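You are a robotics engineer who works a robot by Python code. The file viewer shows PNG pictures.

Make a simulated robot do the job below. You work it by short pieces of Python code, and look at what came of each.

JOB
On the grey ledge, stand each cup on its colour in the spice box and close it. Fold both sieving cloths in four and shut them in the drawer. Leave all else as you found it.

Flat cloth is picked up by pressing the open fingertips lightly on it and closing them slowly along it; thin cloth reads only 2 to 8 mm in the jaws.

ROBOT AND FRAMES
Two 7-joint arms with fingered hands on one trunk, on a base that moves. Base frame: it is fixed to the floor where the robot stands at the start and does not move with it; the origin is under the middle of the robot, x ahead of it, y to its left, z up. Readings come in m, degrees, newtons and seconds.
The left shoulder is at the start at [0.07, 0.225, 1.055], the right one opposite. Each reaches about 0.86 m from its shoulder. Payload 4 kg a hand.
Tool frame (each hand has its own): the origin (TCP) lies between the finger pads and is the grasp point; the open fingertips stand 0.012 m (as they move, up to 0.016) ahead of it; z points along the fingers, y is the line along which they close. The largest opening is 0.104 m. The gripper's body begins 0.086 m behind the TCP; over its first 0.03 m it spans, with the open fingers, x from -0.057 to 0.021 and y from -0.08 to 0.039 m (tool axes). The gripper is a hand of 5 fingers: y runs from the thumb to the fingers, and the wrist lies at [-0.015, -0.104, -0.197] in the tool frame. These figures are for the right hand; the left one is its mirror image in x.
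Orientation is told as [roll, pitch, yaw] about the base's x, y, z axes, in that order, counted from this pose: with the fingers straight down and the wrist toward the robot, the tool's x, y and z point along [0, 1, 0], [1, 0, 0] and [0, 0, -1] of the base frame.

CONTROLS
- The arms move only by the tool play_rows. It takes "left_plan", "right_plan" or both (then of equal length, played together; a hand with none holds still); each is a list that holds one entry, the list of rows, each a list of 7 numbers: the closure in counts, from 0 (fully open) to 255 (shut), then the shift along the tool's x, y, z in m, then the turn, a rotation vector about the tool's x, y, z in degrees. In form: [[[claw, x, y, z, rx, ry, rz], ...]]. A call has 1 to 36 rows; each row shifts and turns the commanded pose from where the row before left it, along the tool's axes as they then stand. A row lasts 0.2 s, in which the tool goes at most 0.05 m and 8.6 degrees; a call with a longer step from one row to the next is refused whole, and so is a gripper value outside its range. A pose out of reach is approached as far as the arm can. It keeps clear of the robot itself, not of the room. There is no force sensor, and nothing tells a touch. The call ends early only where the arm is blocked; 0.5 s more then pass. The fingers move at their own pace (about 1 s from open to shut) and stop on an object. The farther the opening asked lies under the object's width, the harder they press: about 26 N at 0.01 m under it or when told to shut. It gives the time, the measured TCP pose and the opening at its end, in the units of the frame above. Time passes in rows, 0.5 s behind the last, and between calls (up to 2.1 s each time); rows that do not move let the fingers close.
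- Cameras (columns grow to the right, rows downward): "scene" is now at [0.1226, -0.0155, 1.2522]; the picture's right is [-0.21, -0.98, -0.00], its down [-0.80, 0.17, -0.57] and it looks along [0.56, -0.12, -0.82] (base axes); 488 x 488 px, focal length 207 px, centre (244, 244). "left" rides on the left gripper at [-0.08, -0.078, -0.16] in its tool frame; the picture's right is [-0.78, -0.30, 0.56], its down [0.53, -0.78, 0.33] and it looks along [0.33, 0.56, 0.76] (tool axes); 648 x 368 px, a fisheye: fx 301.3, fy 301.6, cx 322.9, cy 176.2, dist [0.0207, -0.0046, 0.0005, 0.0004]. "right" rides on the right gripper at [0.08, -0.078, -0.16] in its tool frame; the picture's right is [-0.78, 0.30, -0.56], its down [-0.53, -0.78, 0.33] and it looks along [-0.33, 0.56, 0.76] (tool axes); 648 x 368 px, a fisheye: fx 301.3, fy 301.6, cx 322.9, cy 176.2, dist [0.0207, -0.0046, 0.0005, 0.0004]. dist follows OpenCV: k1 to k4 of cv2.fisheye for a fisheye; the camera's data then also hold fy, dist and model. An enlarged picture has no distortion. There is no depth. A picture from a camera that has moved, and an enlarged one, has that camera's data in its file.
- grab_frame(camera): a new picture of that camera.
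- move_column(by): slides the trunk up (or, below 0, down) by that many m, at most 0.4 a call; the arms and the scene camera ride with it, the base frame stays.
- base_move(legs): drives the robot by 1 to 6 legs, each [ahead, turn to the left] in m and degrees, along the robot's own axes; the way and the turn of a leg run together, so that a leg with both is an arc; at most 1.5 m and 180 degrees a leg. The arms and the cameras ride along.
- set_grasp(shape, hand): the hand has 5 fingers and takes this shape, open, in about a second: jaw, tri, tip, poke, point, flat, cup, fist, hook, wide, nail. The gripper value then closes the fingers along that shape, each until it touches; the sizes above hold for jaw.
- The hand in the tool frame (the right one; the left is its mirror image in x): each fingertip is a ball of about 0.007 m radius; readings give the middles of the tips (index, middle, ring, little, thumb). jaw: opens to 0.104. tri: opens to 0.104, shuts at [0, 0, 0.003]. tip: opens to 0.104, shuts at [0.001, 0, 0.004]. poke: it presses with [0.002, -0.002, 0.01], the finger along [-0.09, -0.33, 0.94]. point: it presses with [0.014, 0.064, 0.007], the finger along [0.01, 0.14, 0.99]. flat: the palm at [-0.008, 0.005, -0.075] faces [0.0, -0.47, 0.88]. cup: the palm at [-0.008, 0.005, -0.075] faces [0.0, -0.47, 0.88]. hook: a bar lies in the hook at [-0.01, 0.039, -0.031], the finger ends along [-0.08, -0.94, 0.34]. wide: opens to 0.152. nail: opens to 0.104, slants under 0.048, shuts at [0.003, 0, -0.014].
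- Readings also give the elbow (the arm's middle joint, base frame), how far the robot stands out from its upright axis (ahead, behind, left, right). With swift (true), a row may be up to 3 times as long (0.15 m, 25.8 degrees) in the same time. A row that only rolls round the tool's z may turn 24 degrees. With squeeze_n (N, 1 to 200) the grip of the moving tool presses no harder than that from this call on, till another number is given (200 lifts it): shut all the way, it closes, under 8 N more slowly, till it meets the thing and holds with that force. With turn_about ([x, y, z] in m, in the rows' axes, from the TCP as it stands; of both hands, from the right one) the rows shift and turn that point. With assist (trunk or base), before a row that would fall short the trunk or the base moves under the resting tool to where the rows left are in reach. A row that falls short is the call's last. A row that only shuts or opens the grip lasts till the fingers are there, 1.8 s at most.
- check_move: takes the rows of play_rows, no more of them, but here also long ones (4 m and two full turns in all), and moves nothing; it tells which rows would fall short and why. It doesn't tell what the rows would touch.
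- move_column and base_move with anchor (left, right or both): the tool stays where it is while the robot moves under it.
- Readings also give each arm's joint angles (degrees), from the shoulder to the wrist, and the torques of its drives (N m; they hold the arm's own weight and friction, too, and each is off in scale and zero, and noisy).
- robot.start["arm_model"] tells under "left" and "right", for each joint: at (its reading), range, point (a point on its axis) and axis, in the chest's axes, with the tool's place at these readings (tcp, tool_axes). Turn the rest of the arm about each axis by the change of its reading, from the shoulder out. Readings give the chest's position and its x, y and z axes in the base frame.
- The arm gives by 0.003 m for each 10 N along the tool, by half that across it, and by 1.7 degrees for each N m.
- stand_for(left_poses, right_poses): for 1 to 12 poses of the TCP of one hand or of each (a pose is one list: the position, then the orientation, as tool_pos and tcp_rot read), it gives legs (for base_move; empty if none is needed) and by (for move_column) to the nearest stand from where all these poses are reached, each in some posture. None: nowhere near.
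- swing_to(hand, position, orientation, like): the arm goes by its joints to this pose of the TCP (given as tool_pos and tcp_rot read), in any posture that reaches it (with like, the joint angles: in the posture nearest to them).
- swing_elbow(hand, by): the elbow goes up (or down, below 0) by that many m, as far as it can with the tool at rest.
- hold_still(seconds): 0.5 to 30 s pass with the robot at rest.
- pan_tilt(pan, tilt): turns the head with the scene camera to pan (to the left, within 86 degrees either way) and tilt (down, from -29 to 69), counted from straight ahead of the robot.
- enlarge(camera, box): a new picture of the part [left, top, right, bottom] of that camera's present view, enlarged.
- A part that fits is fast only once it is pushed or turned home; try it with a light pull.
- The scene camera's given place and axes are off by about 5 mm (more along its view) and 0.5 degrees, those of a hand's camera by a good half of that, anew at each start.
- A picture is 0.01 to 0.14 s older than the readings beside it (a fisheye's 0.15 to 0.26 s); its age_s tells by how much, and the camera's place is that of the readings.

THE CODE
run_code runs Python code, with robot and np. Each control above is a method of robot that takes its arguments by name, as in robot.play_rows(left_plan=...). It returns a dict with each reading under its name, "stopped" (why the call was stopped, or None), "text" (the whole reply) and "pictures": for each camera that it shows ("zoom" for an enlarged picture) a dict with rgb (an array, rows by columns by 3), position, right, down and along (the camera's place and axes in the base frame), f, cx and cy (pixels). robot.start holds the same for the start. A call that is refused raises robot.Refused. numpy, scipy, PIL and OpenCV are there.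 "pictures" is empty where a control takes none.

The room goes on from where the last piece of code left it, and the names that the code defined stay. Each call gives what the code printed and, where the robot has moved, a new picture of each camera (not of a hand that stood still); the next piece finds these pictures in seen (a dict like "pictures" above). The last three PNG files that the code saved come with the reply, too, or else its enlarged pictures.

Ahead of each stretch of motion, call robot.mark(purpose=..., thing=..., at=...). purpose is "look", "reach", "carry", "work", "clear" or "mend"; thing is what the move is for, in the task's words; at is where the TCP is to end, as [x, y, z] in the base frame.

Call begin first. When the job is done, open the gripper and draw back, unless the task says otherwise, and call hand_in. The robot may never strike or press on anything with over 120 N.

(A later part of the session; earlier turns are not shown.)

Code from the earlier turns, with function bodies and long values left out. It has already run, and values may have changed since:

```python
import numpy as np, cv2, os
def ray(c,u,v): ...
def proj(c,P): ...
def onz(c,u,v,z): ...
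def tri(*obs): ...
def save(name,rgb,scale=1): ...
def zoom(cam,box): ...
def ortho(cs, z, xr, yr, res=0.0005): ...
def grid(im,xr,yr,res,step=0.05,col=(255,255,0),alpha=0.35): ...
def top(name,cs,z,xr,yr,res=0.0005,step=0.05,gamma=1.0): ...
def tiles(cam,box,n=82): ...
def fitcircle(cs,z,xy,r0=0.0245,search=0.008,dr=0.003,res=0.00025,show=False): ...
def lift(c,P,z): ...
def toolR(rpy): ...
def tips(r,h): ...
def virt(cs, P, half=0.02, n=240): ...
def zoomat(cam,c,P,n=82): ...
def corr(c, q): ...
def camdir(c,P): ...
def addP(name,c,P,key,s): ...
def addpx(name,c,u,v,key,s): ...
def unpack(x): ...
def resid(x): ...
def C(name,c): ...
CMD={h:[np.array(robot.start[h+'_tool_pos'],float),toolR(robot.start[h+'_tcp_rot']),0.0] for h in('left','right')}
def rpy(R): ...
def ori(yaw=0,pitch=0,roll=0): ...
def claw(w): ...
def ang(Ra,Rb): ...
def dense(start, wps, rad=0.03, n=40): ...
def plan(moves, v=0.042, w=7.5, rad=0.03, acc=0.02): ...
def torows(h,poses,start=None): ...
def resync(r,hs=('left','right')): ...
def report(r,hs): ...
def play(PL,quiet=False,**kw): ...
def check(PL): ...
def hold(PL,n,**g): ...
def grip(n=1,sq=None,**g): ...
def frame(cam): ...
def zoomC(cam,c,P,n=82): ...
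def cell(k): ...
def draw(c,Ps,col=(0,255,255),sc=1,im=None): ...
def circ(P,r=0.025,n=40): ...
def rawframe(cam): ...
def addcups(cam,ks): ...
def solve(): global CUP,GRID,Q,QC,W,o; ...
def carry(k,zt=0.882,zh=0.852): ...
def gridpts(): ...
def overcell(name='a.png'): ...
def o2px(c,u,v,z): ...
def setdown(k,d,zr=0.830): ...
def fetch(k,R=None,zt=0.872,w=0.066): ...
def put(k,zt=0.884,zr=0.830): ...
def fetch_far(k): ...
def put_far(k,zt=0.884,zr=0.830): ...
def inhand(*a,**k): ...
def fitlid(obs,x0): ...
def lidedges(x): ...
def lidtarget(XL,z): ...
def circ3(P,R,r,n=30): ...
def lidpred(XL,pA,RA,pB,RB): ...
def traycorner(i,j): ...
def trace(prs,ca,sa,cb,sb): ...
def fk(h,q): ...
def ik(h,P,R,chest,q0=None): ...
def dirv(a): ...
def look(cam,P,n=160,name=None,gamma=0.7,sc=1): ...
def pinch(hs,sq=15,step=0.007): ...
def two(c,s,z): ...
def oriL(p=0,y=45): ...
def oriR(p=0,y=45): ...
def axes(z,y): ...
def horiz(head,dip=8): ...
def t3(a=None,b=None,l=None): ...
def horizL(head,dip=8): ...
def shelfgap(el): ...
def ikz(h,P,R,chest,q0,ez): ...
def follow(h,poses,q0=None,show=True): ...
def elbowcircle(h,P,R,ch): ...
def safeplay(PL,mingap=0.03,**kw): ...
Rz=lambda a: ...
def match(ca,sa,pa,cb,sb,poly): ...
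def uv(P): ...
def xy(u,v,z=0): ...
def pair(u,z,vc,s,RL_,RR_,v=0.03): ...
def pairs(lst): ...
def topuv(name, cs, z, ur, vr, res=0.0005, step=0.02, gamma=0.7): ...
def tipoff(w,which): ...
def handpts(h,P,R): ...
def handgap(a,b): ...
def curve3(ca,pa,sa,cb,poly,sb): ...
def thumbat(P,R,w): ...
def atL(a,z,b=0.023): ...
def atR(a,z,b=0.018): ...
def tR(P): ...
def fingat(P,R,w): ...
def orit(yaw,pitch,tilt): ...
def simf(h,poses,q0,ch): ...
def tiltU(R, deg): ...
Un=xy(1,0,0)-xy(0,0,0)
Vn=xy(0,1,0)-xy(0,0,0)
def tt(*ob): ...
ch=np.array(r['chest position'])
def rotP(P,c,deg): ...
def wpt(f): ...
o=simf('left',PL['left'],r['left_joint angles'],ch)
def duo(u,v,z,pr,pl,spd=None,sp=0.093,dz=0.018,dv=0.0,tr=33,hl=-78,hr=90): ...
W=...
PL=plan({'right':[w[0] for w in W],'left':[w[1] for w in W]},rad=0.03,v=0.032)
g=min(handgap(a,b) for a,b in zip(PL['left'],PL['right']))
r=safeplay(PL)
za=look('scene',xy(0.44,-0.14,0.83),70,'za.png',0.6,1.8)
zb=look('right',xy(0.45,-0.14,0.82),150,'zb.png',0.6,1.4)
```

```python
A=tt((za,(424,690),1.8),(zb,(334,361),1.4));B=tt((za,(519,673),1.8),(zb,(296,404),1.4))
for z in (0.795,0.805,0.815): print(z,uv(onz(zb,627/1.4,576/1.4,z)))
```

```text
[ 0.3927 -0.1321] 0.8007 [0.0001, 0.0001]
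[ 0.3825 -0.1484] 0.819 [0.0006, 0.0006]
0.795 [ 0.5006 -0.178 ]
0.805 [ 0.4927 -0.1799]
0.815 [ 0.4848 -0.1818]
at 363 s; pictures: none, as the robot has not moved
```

```python
W=[duo(0.434,-0.10,1.04,-25,-35,0.02),duo(0.436,-0.045,0.99,-18,-32,None,dv=-0.003),duo(0.436,0.02,0.935,-10,-28,None,dz=0.015,dv=-0.008,hl=-82),duo(0.434,0.068,0.897,-6,-25,None,dz=0.013,dv=-0.012,hl=-84)]
PL=plan({'right':[w[0] for w in W],'left':[w[1] for w in W]},rad=0.03,v=0.024);g=min(handgap(a,b) for a,b in zip(PL['left'],PL['right']));print(len(PL['left']),g)
assert g>0.012
robot.mark(purpose='work',thing='beige sieving cloth',at=list(map(float,W[-1][0][0])))
r=safeplay(PL)
za=look('scene',xy(0.45,-0.05,0.80),150,'za.png',0.7,2)
zl=look('left',xy(0.47,-0.04,0.80),340,'zl.png',0.6,1.3)
zb=look('right',xy(0.46,-0.04,0.79),340,'zb.png',0.6,1.3)
```

```text
13 0.051641894161450555
elbow gap predicted 0.114, worst posture 0.098, end elbow [0.24 0.41 1.01] [ 81.  37. -80.  67. 139. -62. -69.]
  right pos [0.4283 0.0986 0.896 ] rot [-33.3, -5.9, 90.3] err mm [ 0.3 -0.3 -1. ] w 0.0 t 366.3
  left pos [0.5217 0.0936 0.8834] rot [-2.1, -25.1, -83.8] err mm [ 0.1  0.1 -0.6] w 0.0066 t 366.3
  left elbow [0.244, 0.407, 1.015] gap 0.112
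at 366 s; pictures: scene, right, left, za.png, zl.png, zb.png
```

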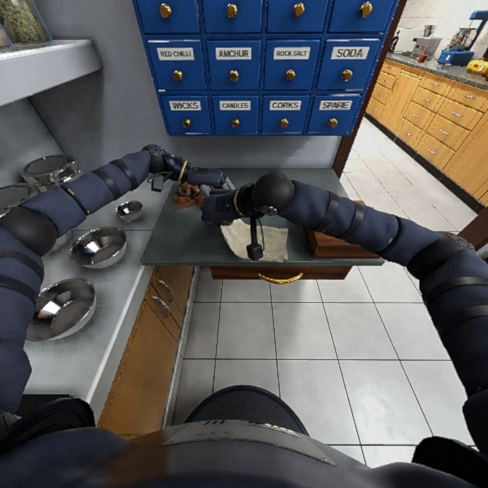

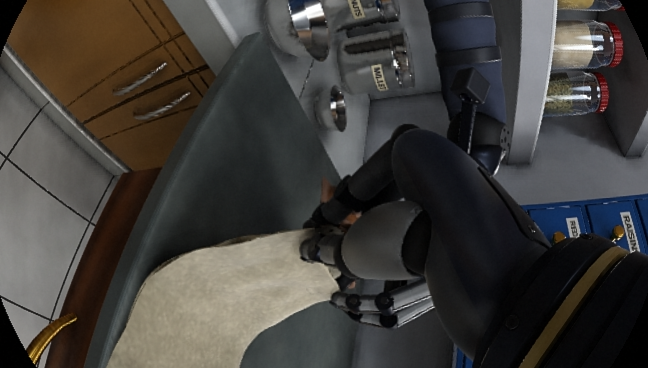

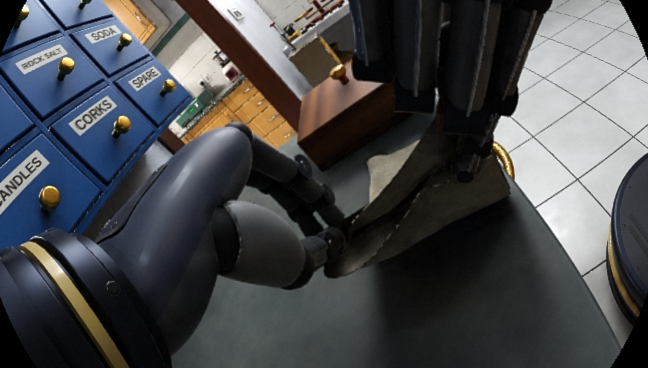

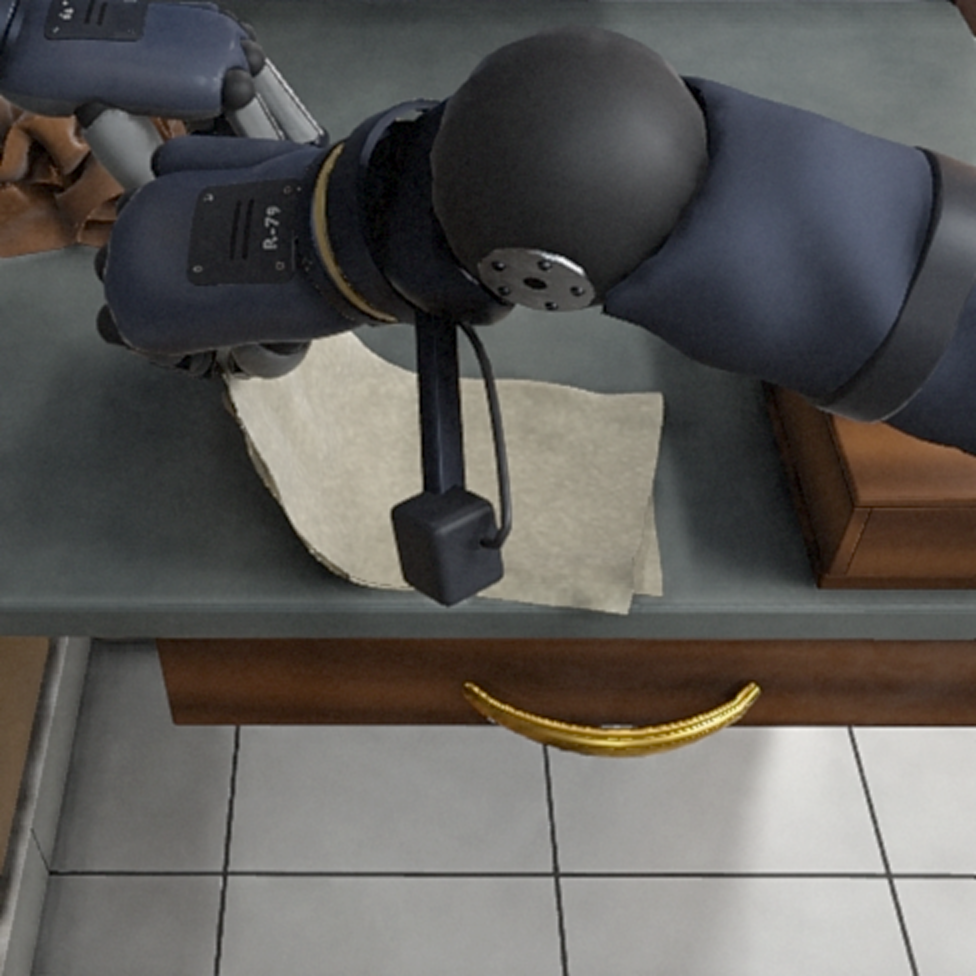

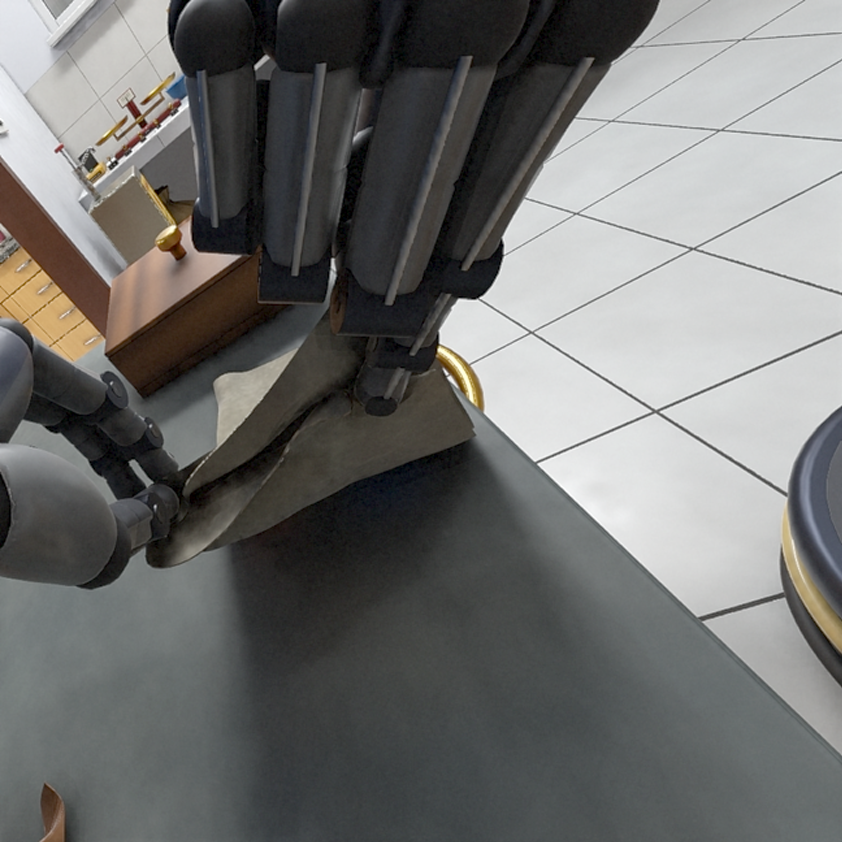

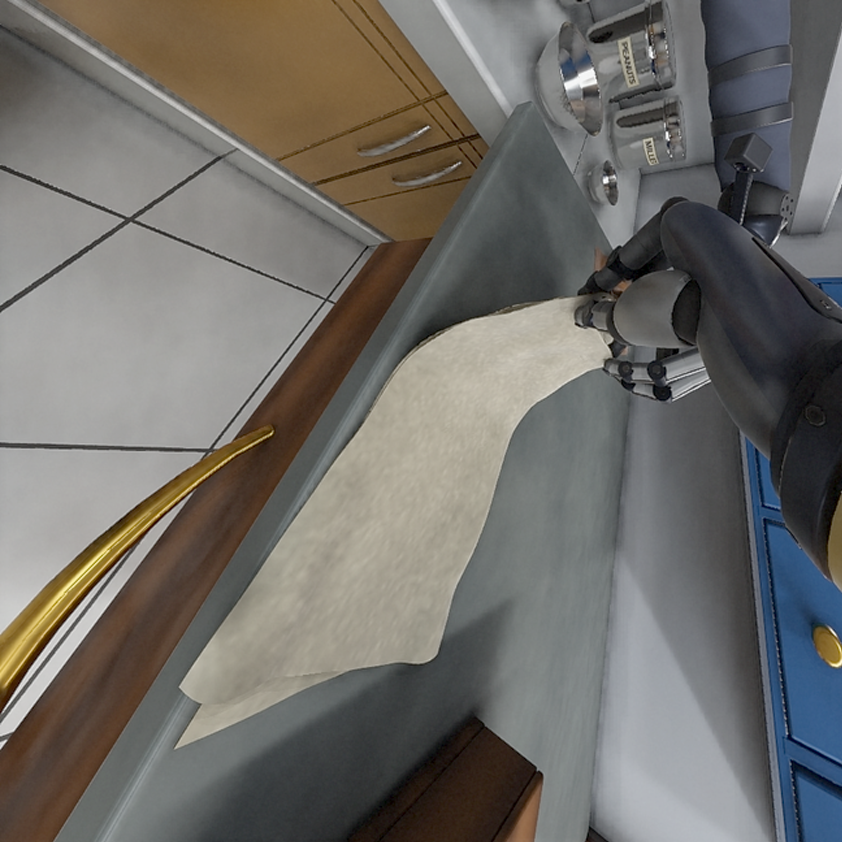

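```python
A=tt((za,(663,596),2),(zb,(176,748),1.3));B=tt((za,(629,614),2),(zb,(180,686),1.3));Cc=tt((za,(663,394),2),(zb,(436,656),1.3))
F=curve3(za,[(380,589),(520,600)],2,zb,[(400,366),(365,420),(330,470),(280,545),(230,615),(180,686)],1.3)
N0=(A+B)/2;N0[2]=0;ax=dirv(94.1-5);pe=dirv(4.1-5)
Tr=N0+0.021*ax+0.018*pe;Tl=np.r_[Cc[:2],0]+0.040*ax-0.017*pe
print(uv(Tr),uv(Tl),np.linalg.norm(Tr-Tl))
```

```text
[ 0.4001 -0.1246] 0.7854 [0.0001, 0.0001]
[ 0.39   -0.1081] 0.7848 [0.0002, 0.0002]
[ 0.5227 -0.1394] 0.7941 [0.0003, 0.0003]
(380, 589) [0.4229 0.0029] 0.7599 0.0
(520, 600) [ 0.3985 -0.0603] 0.7836 0.0
[ 0.4148 -0.097 ] [ 0.5092 -0.0981] 0.09442326773731675
at 366 s; pictures: none, as the robot has not moved
```

```python
W=[duo(0.428,0.02,0.902,-8,-15,0.02,dz=0.017,dv=-0.006,hl=-88,hr=87),duo(0.422,-0.035,0.882,-10,-8,0.02,dz=0.014,dv=0.0,hl=-90,hr=84),duo(0.417,-0.078,0.842,-12,-4,0.02,dz=0.008,dv=0.0,hl=-92,hr=82),duo(0.415,-0.097,0.815,-12,-2,0.012,dz=0.002,dv=-0.001,hl=-93,hr=82)]
PL=plan({'right':[w[0] for w in W],'left':[w[1] for w in W]},rad=0.02,v=0.024);g=min(handgap(a,b) for a,b in zip(PL['left'],PL['right']));print(len(PL['left']),g)
assert g>0.012
robot.mark(purpose='work',thing='beige sieving cloth',at=list(map(float,W[-1][0][0])))
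r=safeplay(PL)
za=look('scene',xy(0.45,-0.05,0.80),110,'za.png',0.7,2)
zl=look('left',xy(0.47,-0.08,0.80),300,'zl.png',0.6,1.3)
zb=look('right',xy(0.45,-0.08,0.79),300,'zb.png',0.6,1.3)
```

```text
12 0.0519350816980812
elbow gap predicted 0.115, worst posture 0.104, end elbow [0.3  0.24 1.04] [ 87.   6. -95.  49. 125. -63. -60.]
  right pos [ 0.4214 -0.0677  0.8142] rot [-33.4, -11.7, 82.4] err mm [ 0.5 -0.6 -0.8] w 0.0 t 369.2
  left pos [ 0.514  -0.0617  0.8122] rot [-1.9, -2.2, -93.1] err mm [ 0.3 -0.3 -0.8] w 0.0066 t 369.2
  left elbow [0.3, 0.243, 1.031] gap 0.245
at 369 s; pictures: scene, right, left, za.png, zl.png, zb.png
```

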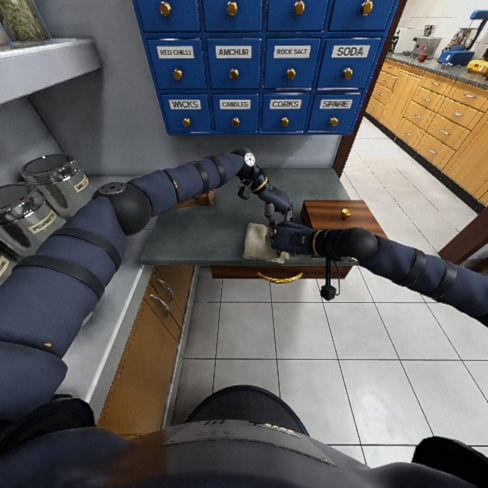

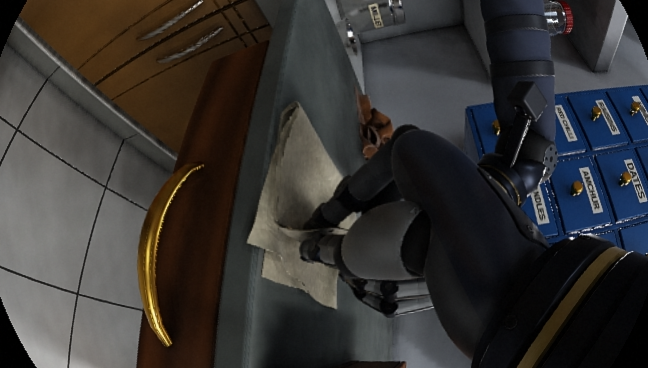

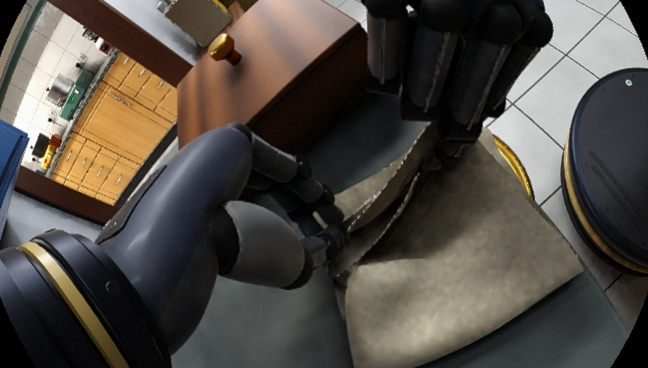

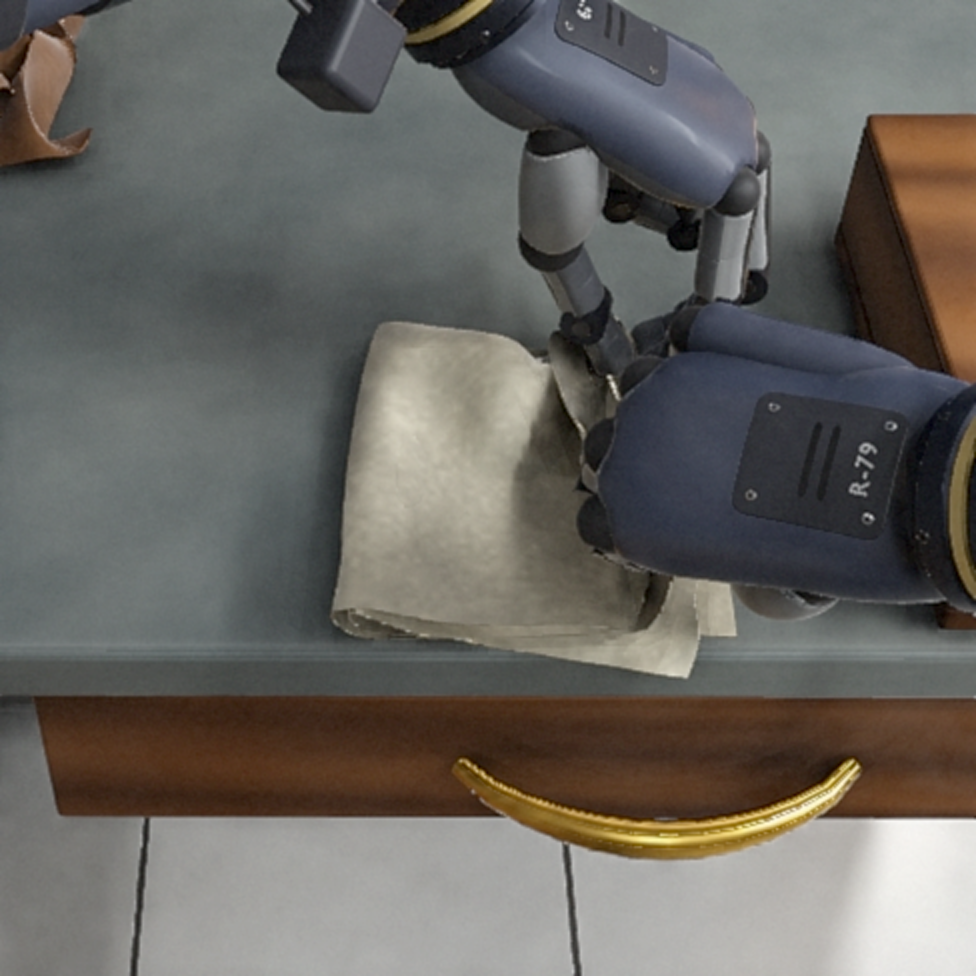

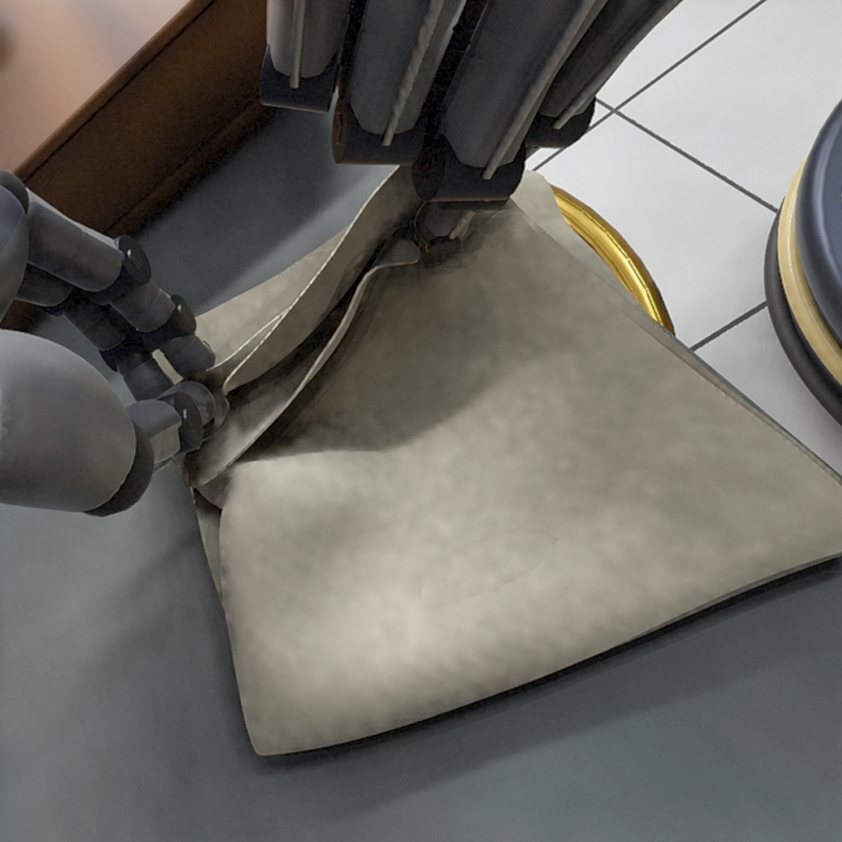

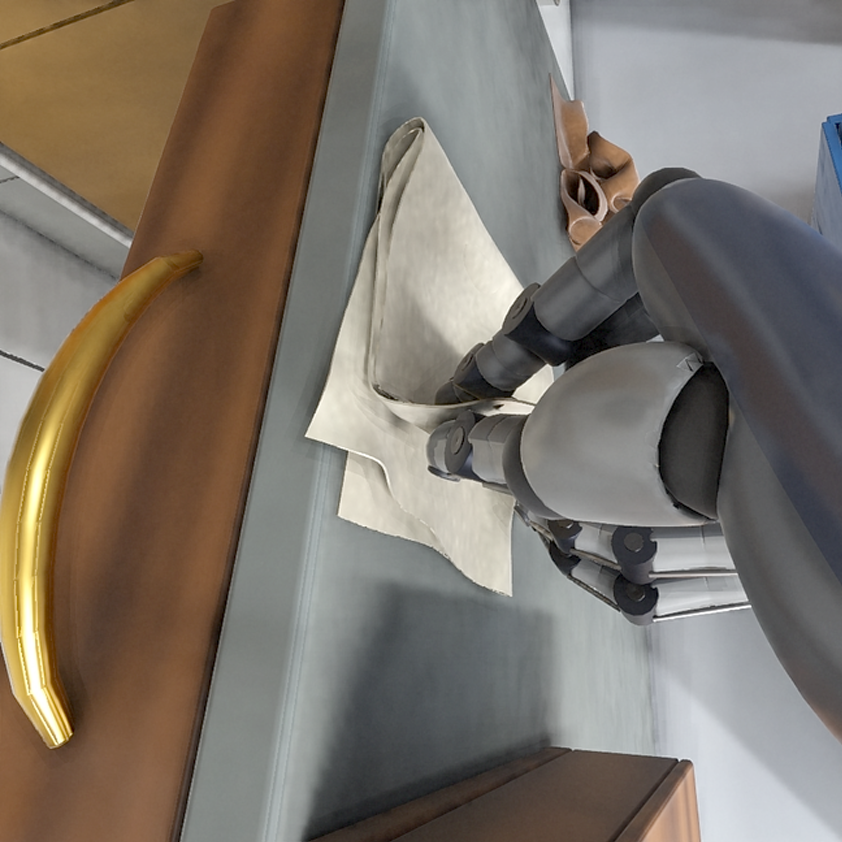

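```python
Pr=CMD['right'][0].copy();Pl=CMD['left'][0].copy();Rr=CMD['right'][1];Rl=CMD['left'][1]
robot.mark(purpose='clear',thing='beige sieving cloth',at=list(map(float,Pr-0.06*Un-0.025*Vn+[0,0,0.03])))
r=grip(right=claw(0.018),left=claw(0.022))
wr=[(Pr-0.008*Un-0.020*Vn+[0,0,0.001],Rr,None,0.01),(Pr-0.03*Un-0.03*Vn+[0,0,0.008],Rr,None,0.015),(Pr-0.06*Un-0.025*Vn+[0,0,0.035],tiltU(ori(74,-18),28),None,None)]
wl=[(Pl-0.018*Vn,Rl,None,0.01),(Pl-0.028*Vn+[0,0,0.014],Rl,None,0.015),(Pl-0.012*Vn-0.005*Un+[0,0,0.06],tiltU(ori(-86,-10),-2),None,None)]
PL=plan({'right':wr,'left':wl},rad=0.008)
r=safeplay(PL)
za=look('scene',xy(0.45,-0.05,0.80),110,'za.png',0.7,2)
zl=look('left',xy(0.47,-0.08,0.80),300,'zl.png',0.6,1.3)
zb=look('right',xy(0.45,-0.08,0.79),300,'zb.png',0.6,1.3)
```

```text
right pos [ 0.4211 -0.0672  0.8144] rot [-33.4, -11.7, 82.4] err mm [ 0.2 -0.1 -0.6] w 0.0185 t 370.6
  left pos [ 0.5141 -0.0614  0.8124] rot [-2.0, -2.3, -93.1] err mm [ 0.4  0.  -0.6] w 0.0211 t 370.6
elbow gap predicted 0.204, worst posture 0.205, end elbow [0.3  0.28 1.05] [ 90.  13. -91.  60. 126. -56. -49.]
  right pos [ 0.3629 -0.0968  0.849 ] rot [-28.1, -17.8, 74.1] err mm [ 0.1 -0.5 -1. ] w 0.0175 t 372.6
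  left pos [ 0.5094 -0.0736  0.8724] rot [-2.2, -10.0, -85.9] err mm [-0.2  0.2 -0.6] w 0.0215 t 372.6
  left elbow [0.297, 0.279, 1.052] gap 0.203
at 373 s; pictures: scene, right, left, za.png, zl.png, zb.png
```

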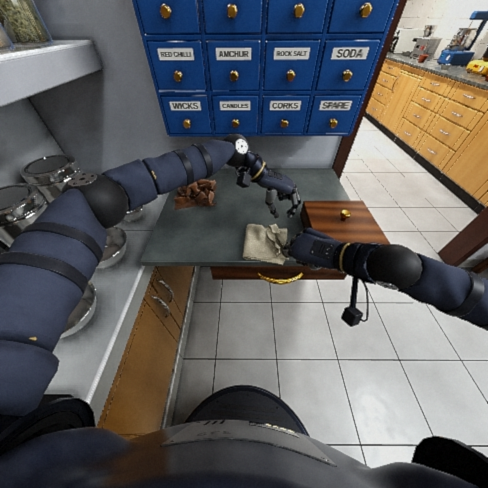

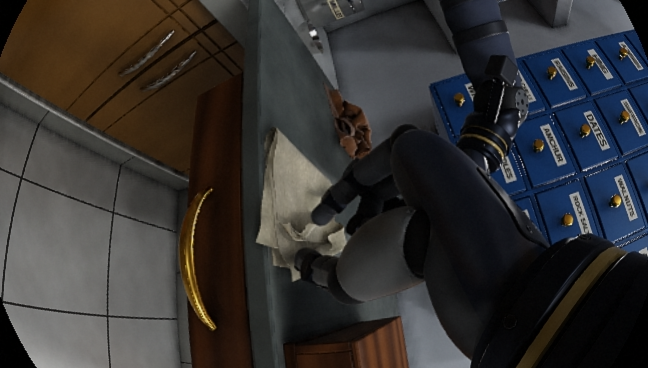

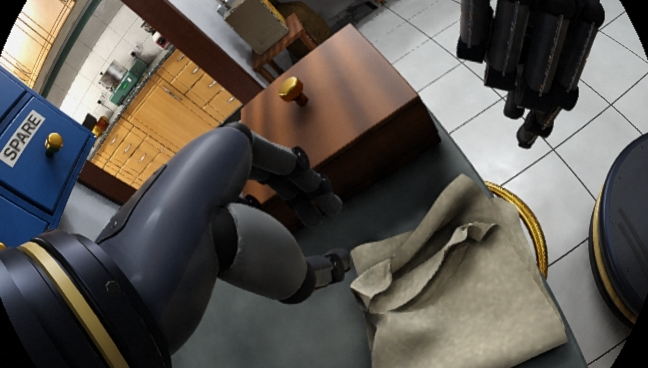

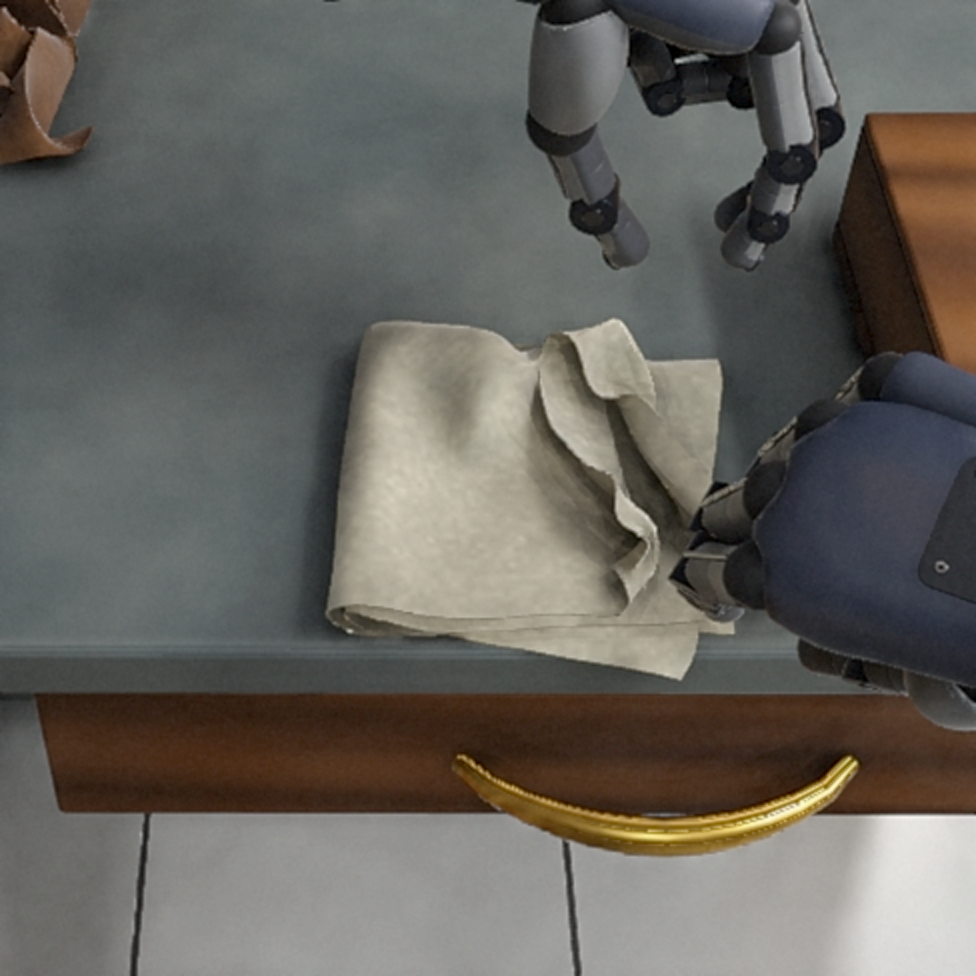

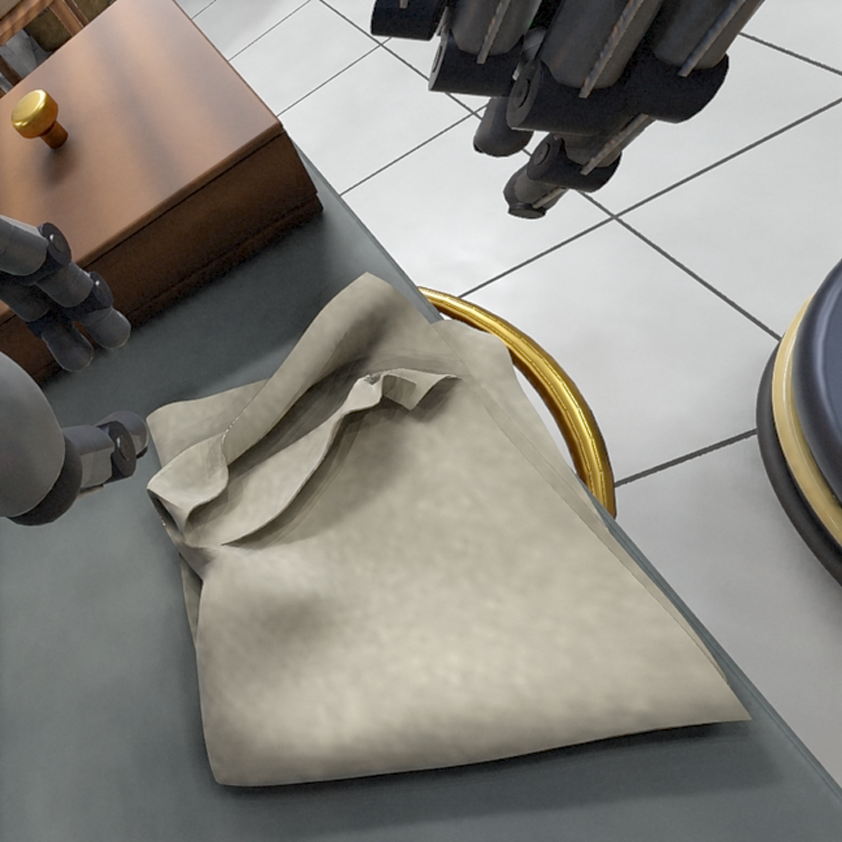

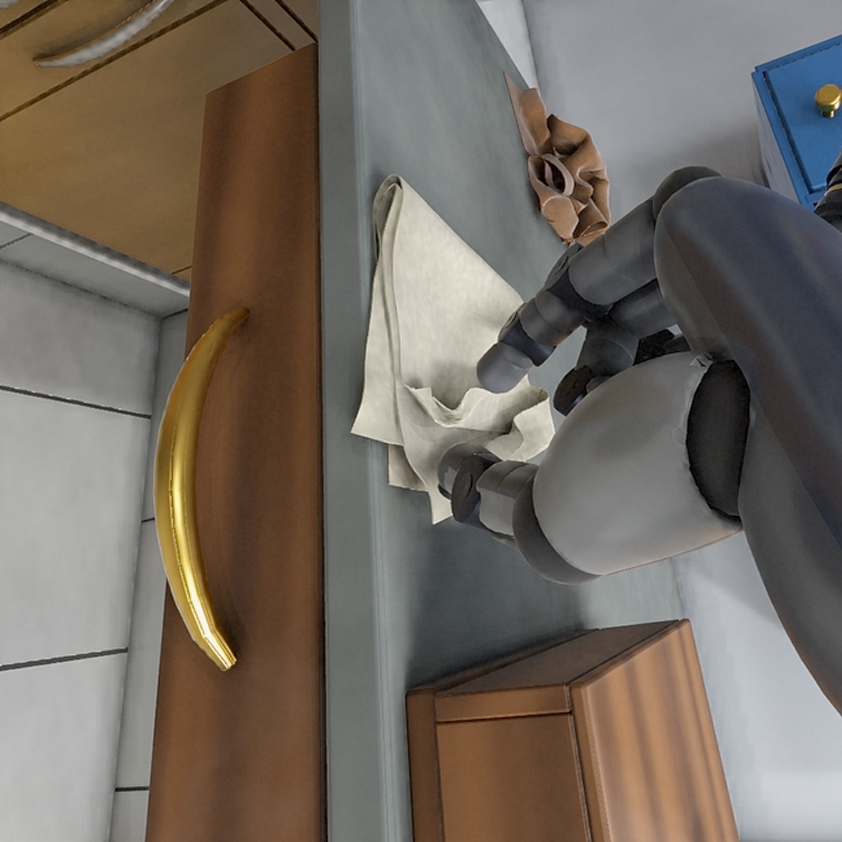

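```python
za=look('scene',xy(0.46,-0.08,0.80),60,'za.png',0.7,2)
zl=look('left',xy(0.47,-0.09,0.80),170,'zl.png',0.6,1.5)
zb=look('right',xy(0.46,-0.09,0.80),130,'zb.png',0.6,1.5)
```

```text
at 373 s; pictures: za.png, zl.png, zb.png
```

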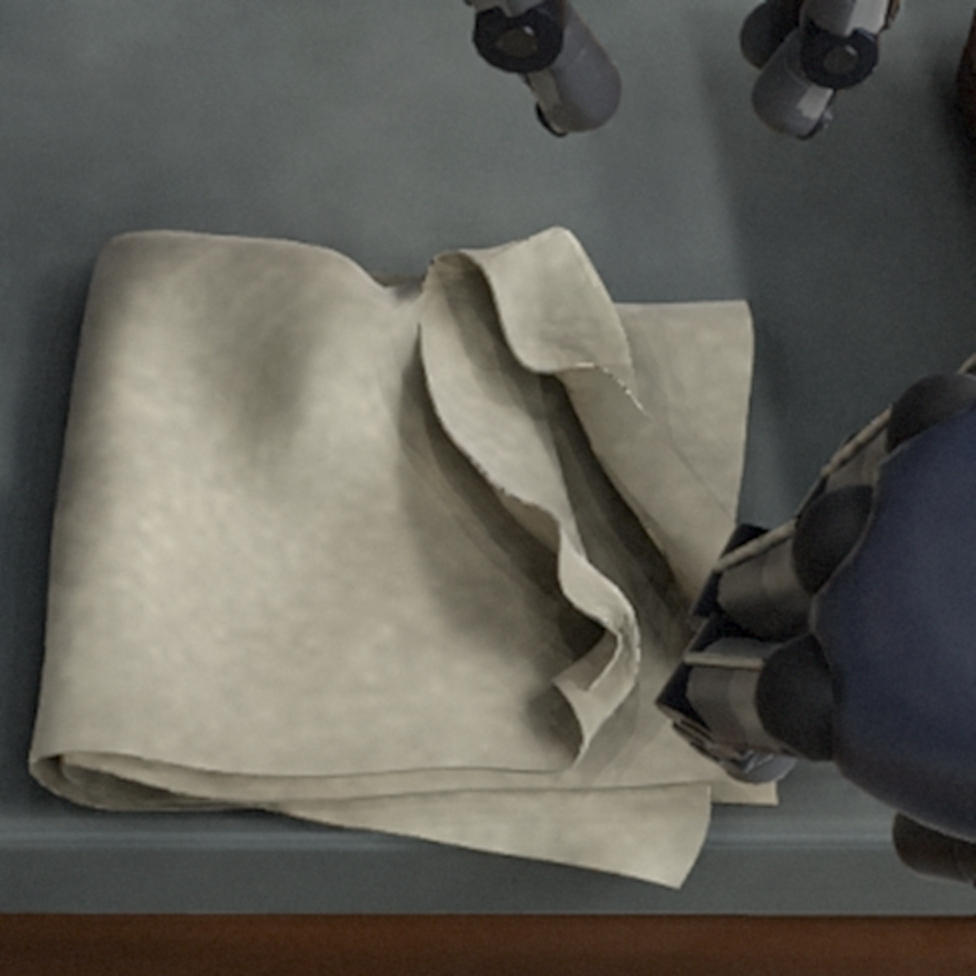

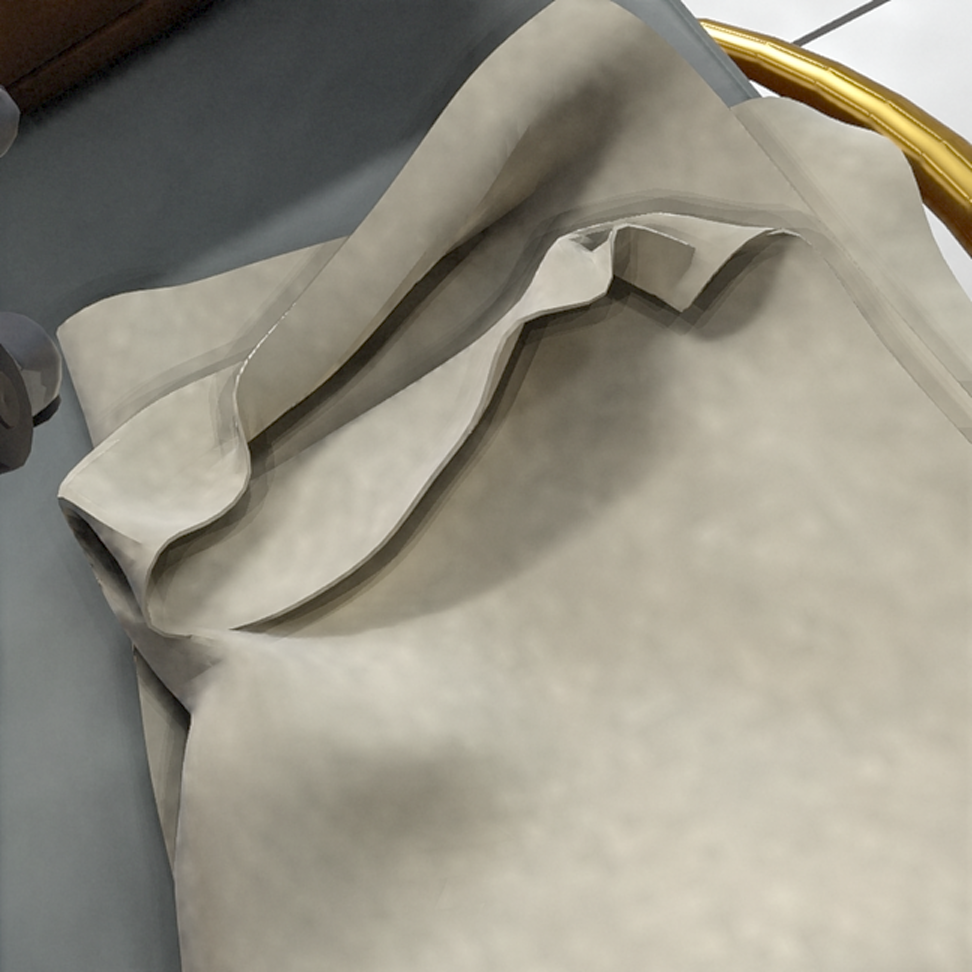

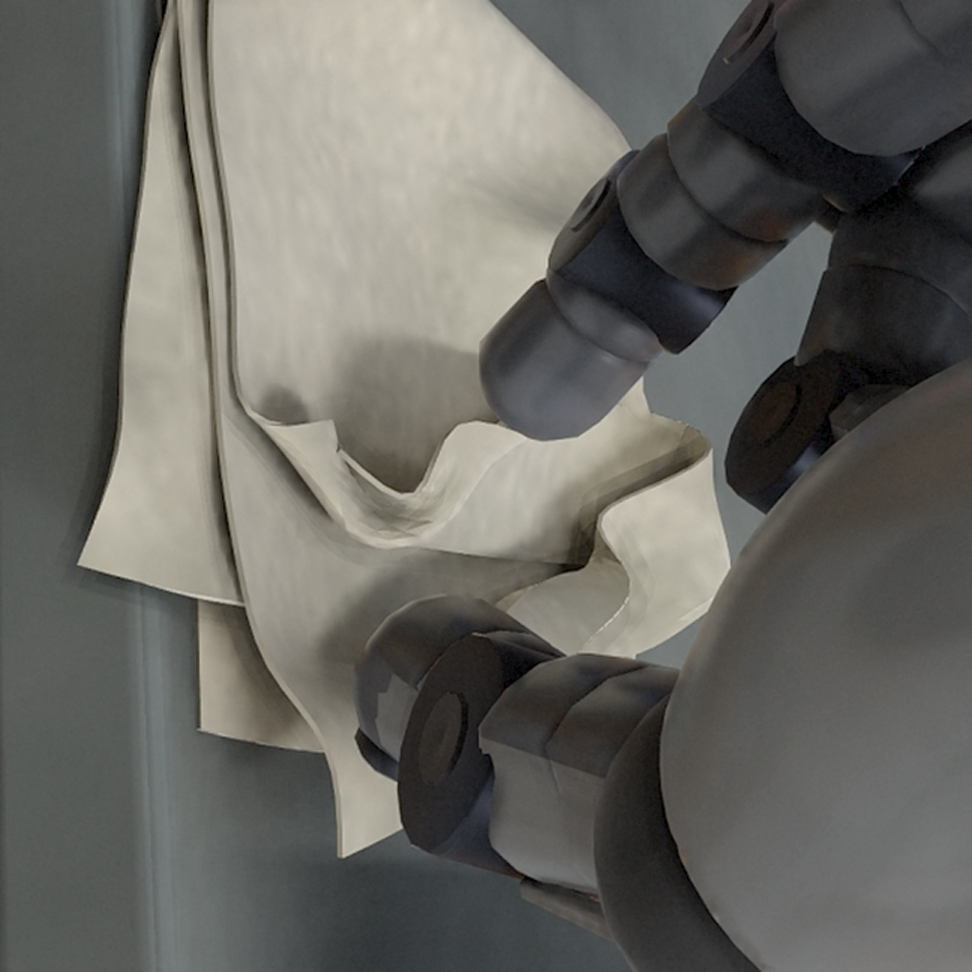

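```python
h=curve3(za,[(432,262),(420,335),(432,410),(480,470),(520,500),(560,540),(565,600)],2,zl,[(150,575),(148,610),(175,635),(235,629),(300,605),(370,555),(430,480),(480,405),(522,325),(570,305),(608,290),(615,230)],1.5)
print('inner');h=curve3(za,[(490,280),(515,355),(555,372),(600,368)],2,zl,[(150,575),(175,540),(215,520),(247,480),(240,420),(237,385),(260,345)],1.5)
tt((za,(556,228),2),(zl,(60,495),1.5));tt((za,(553,682),2),(zl,(682,311),1.5),(zb,(333,420),1.5))
for p in [(750,302),(778,803),(680,887),(30,765),(115,238)]: print(p,np.round(uv(onz(za,p[0]/2,p[1]/2,0.792)),3))
```

```text
(432, 262) [ 0.5133 -0.0703] 0.8136 0.0
(420, 335) [ 0.5108 -0.0693] 0.796 0.0
(432, 410) [ 0.5064 -0.0728] 0.7791 0.0
(480, 470) [ 0.5403 -0.0901] 0.726 0.0
(520, 500) [ 0.5611 -0.1039] 0.6941 0.0
(560, 540) [ 0.577  -0.1181] 0.663 0.0
(565, 600) [ 0.5889 -0.1244] 0.6275 0.0
inner
(490, 280) [ 0.4821 -0.0769] 0.8381 0.0
(515, 355) [ 0.4917 -0.0853] 0.8092 0.0
(555, 372) [ 0.4912 -0.0934] 0.8053 0.0
(600, 368) [ 0.4794 -0.0993] 0.818 0.0
[ 0.5241 -0.0951] 0.8122 [0.0008, 0.0008]
[ 0.4218 -0.0865] 0.7945 [0.0013, 0.0015, 0.0004]
(750, 302) [ 0.525 -0.138]
(778, 803) [ 0.396 -0.126]
(680, 887) [ 0.378 -0.106]
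(30, 765) [0.404 0.007]
(115, 238) [ 0.543 -0.008]
at 373 s; pictures: none, as the robot has not moved
```

```python
RLs=ori(-84,-45);RRs=tiltU(ori(78,14),30);wl_=0.065;wr_=0.03
def TH(u,v,z,s): return (thumbat(xy(u,v,z),RLs,wl_),RLs,claw(wl_),s)
def IX(u,v,z,s): return (fingat(xy(u,v,z),RRs,wr_),RRs,claw(wr_),s)
wl=[TH(0.495,-0.035,0.835,None),TH(0.495,-0.048,0.808,0.015),TH(0.495,-0.064,0.8045,0.01),TH(0.498,-0.10,0.807,0.01),TH(0.502,-0.138,0.803,0.01),TH(0.50,-0.142,0.835,0.015)]
wr=[IX(0.42,-0.05,0.835,None),IX(0.427,-0.058,0.807,0.015),IX(0.427,-0.072,0.8025,0.01),IX(0.426,-0.10,0.803,0.01),IX(0.424,-0.125,0.802,0.01),IX(0.415,-0.125,0.835,0.015)]
PL=plan({'right':wr,'left':wl},rad=0.008);g=[handgap(a,b) for a,b in zip(PL['left'],PL['right'])];print(len(g),np.round(g,3))
for P,R,c,_ in wl[-2:]: f=P+R@tipoff(wl_,'finger');print(uv(f),f[2])
for P,R,c,_ in wr[-2:]: f=P+R@tipoff(wr_,'thumb');print(uv(f),f[2])
```

```text
20 [0.1   0.086 0.071 0.055 0.041 0.032 0.028 0.025 0.025 0.026 0.027 0.029 0.03  0.032 0.035 0.038 0.037 0.035 0.034 0.033]
[ 0.5039 -0.1947] 0.8580129075763134
[ 0.5019 -0.1987] 0.8900129075763134
[ 0.4117 -0.1656] 0.8136529243041516
[ 0.4027 -0.1656] 0.8466529243041515
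at 373 s; pictures: none, as the robot has not moved
```

```python
RLs=ori(-82,-56)
wl=[TH(0.495,-0.035,0.835,None),TH(0.495,-0.048,0.808,0.015),TH(0.495,-0.064,0.8045,0.01),TH(0.498,-0.10,0.807,0.01),TH(0.502,-0.134,0.803,0.01),TH(0.50,-0.137,0.835,0.015)]
wr=[IX(0.42,-0.05,0.835,None),IX(0.427,-0.058,0.807,0.015),IX(0.427,-0.072,0.8025,0.01),IX(0.426,-0.10,0.803,0.01),IX(0.424,-0.122,0.802,0.01),IX(0.412,-0.12,0.835,0.015)]
PL=plan({'right':wr,'left':wl},rad=0.008);g=[handgap(a,b) for a,b in zip(PL['left'],PL['right'])];print(len(g),np.round(min(g),3))
for P,R,c,_ in wl[-2:]: f=P+R@tipoff(wl_,'finger');print(uv(f),f[2])
pts,rad_=handpts('left',wl[2][0],wl[2][1]);print(np.round(pts[:,2]-rad_,3))
assert min(g)>0.012
robot.mark(purpose='mend',thing='beige sieving cloth',at=list(map(float,wl[-2][0])))
r=safeplay(PL)
za=look('scene',xy(0.46,-0.07,0.80),80,'za.png',0.7,2)
zl=look('left',xy(0.47,-0.08,0.80),260,'zl.png',0.6,1.3)
zb=look('right',xy(0.46,-0.08,0.80),260,'zb.png',0.6,1.3)
```

```text
21 0.022
[ 0.5051 -0.1791] 0.8678229367476834
[ 0.5031 -0.1821] 0.8998229367476833
[0.819 0.86  0.807 0.871 0.853 0.814 0.842 0.828 0.813 0.829 0.846]
elbow gap predicted 0.176, worst posture 0.152, end elbow [0.25 0.29 0.89] [ 58.  15. -61.  65. 145. -41. -89.]
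  right pos [ 0.4134 -0.1099  0.8429] rot [-30.2, 14.0, 78.3] err mm [ 0.1 -0.  -0.8] w 0.0294 t 377.4
  left pos [ 0.5116 -0.1201  0.8685] rot [-0.2, -55.8, -81.8] err mm [ 0.3  0.4 -0.8] w 0.0657 t 377.4
  left elbow [0.243, 0.282, 0.874] gap 0.300
at 378 s; pictures: scene, right, left, za.png, zl.png, zb.png
```

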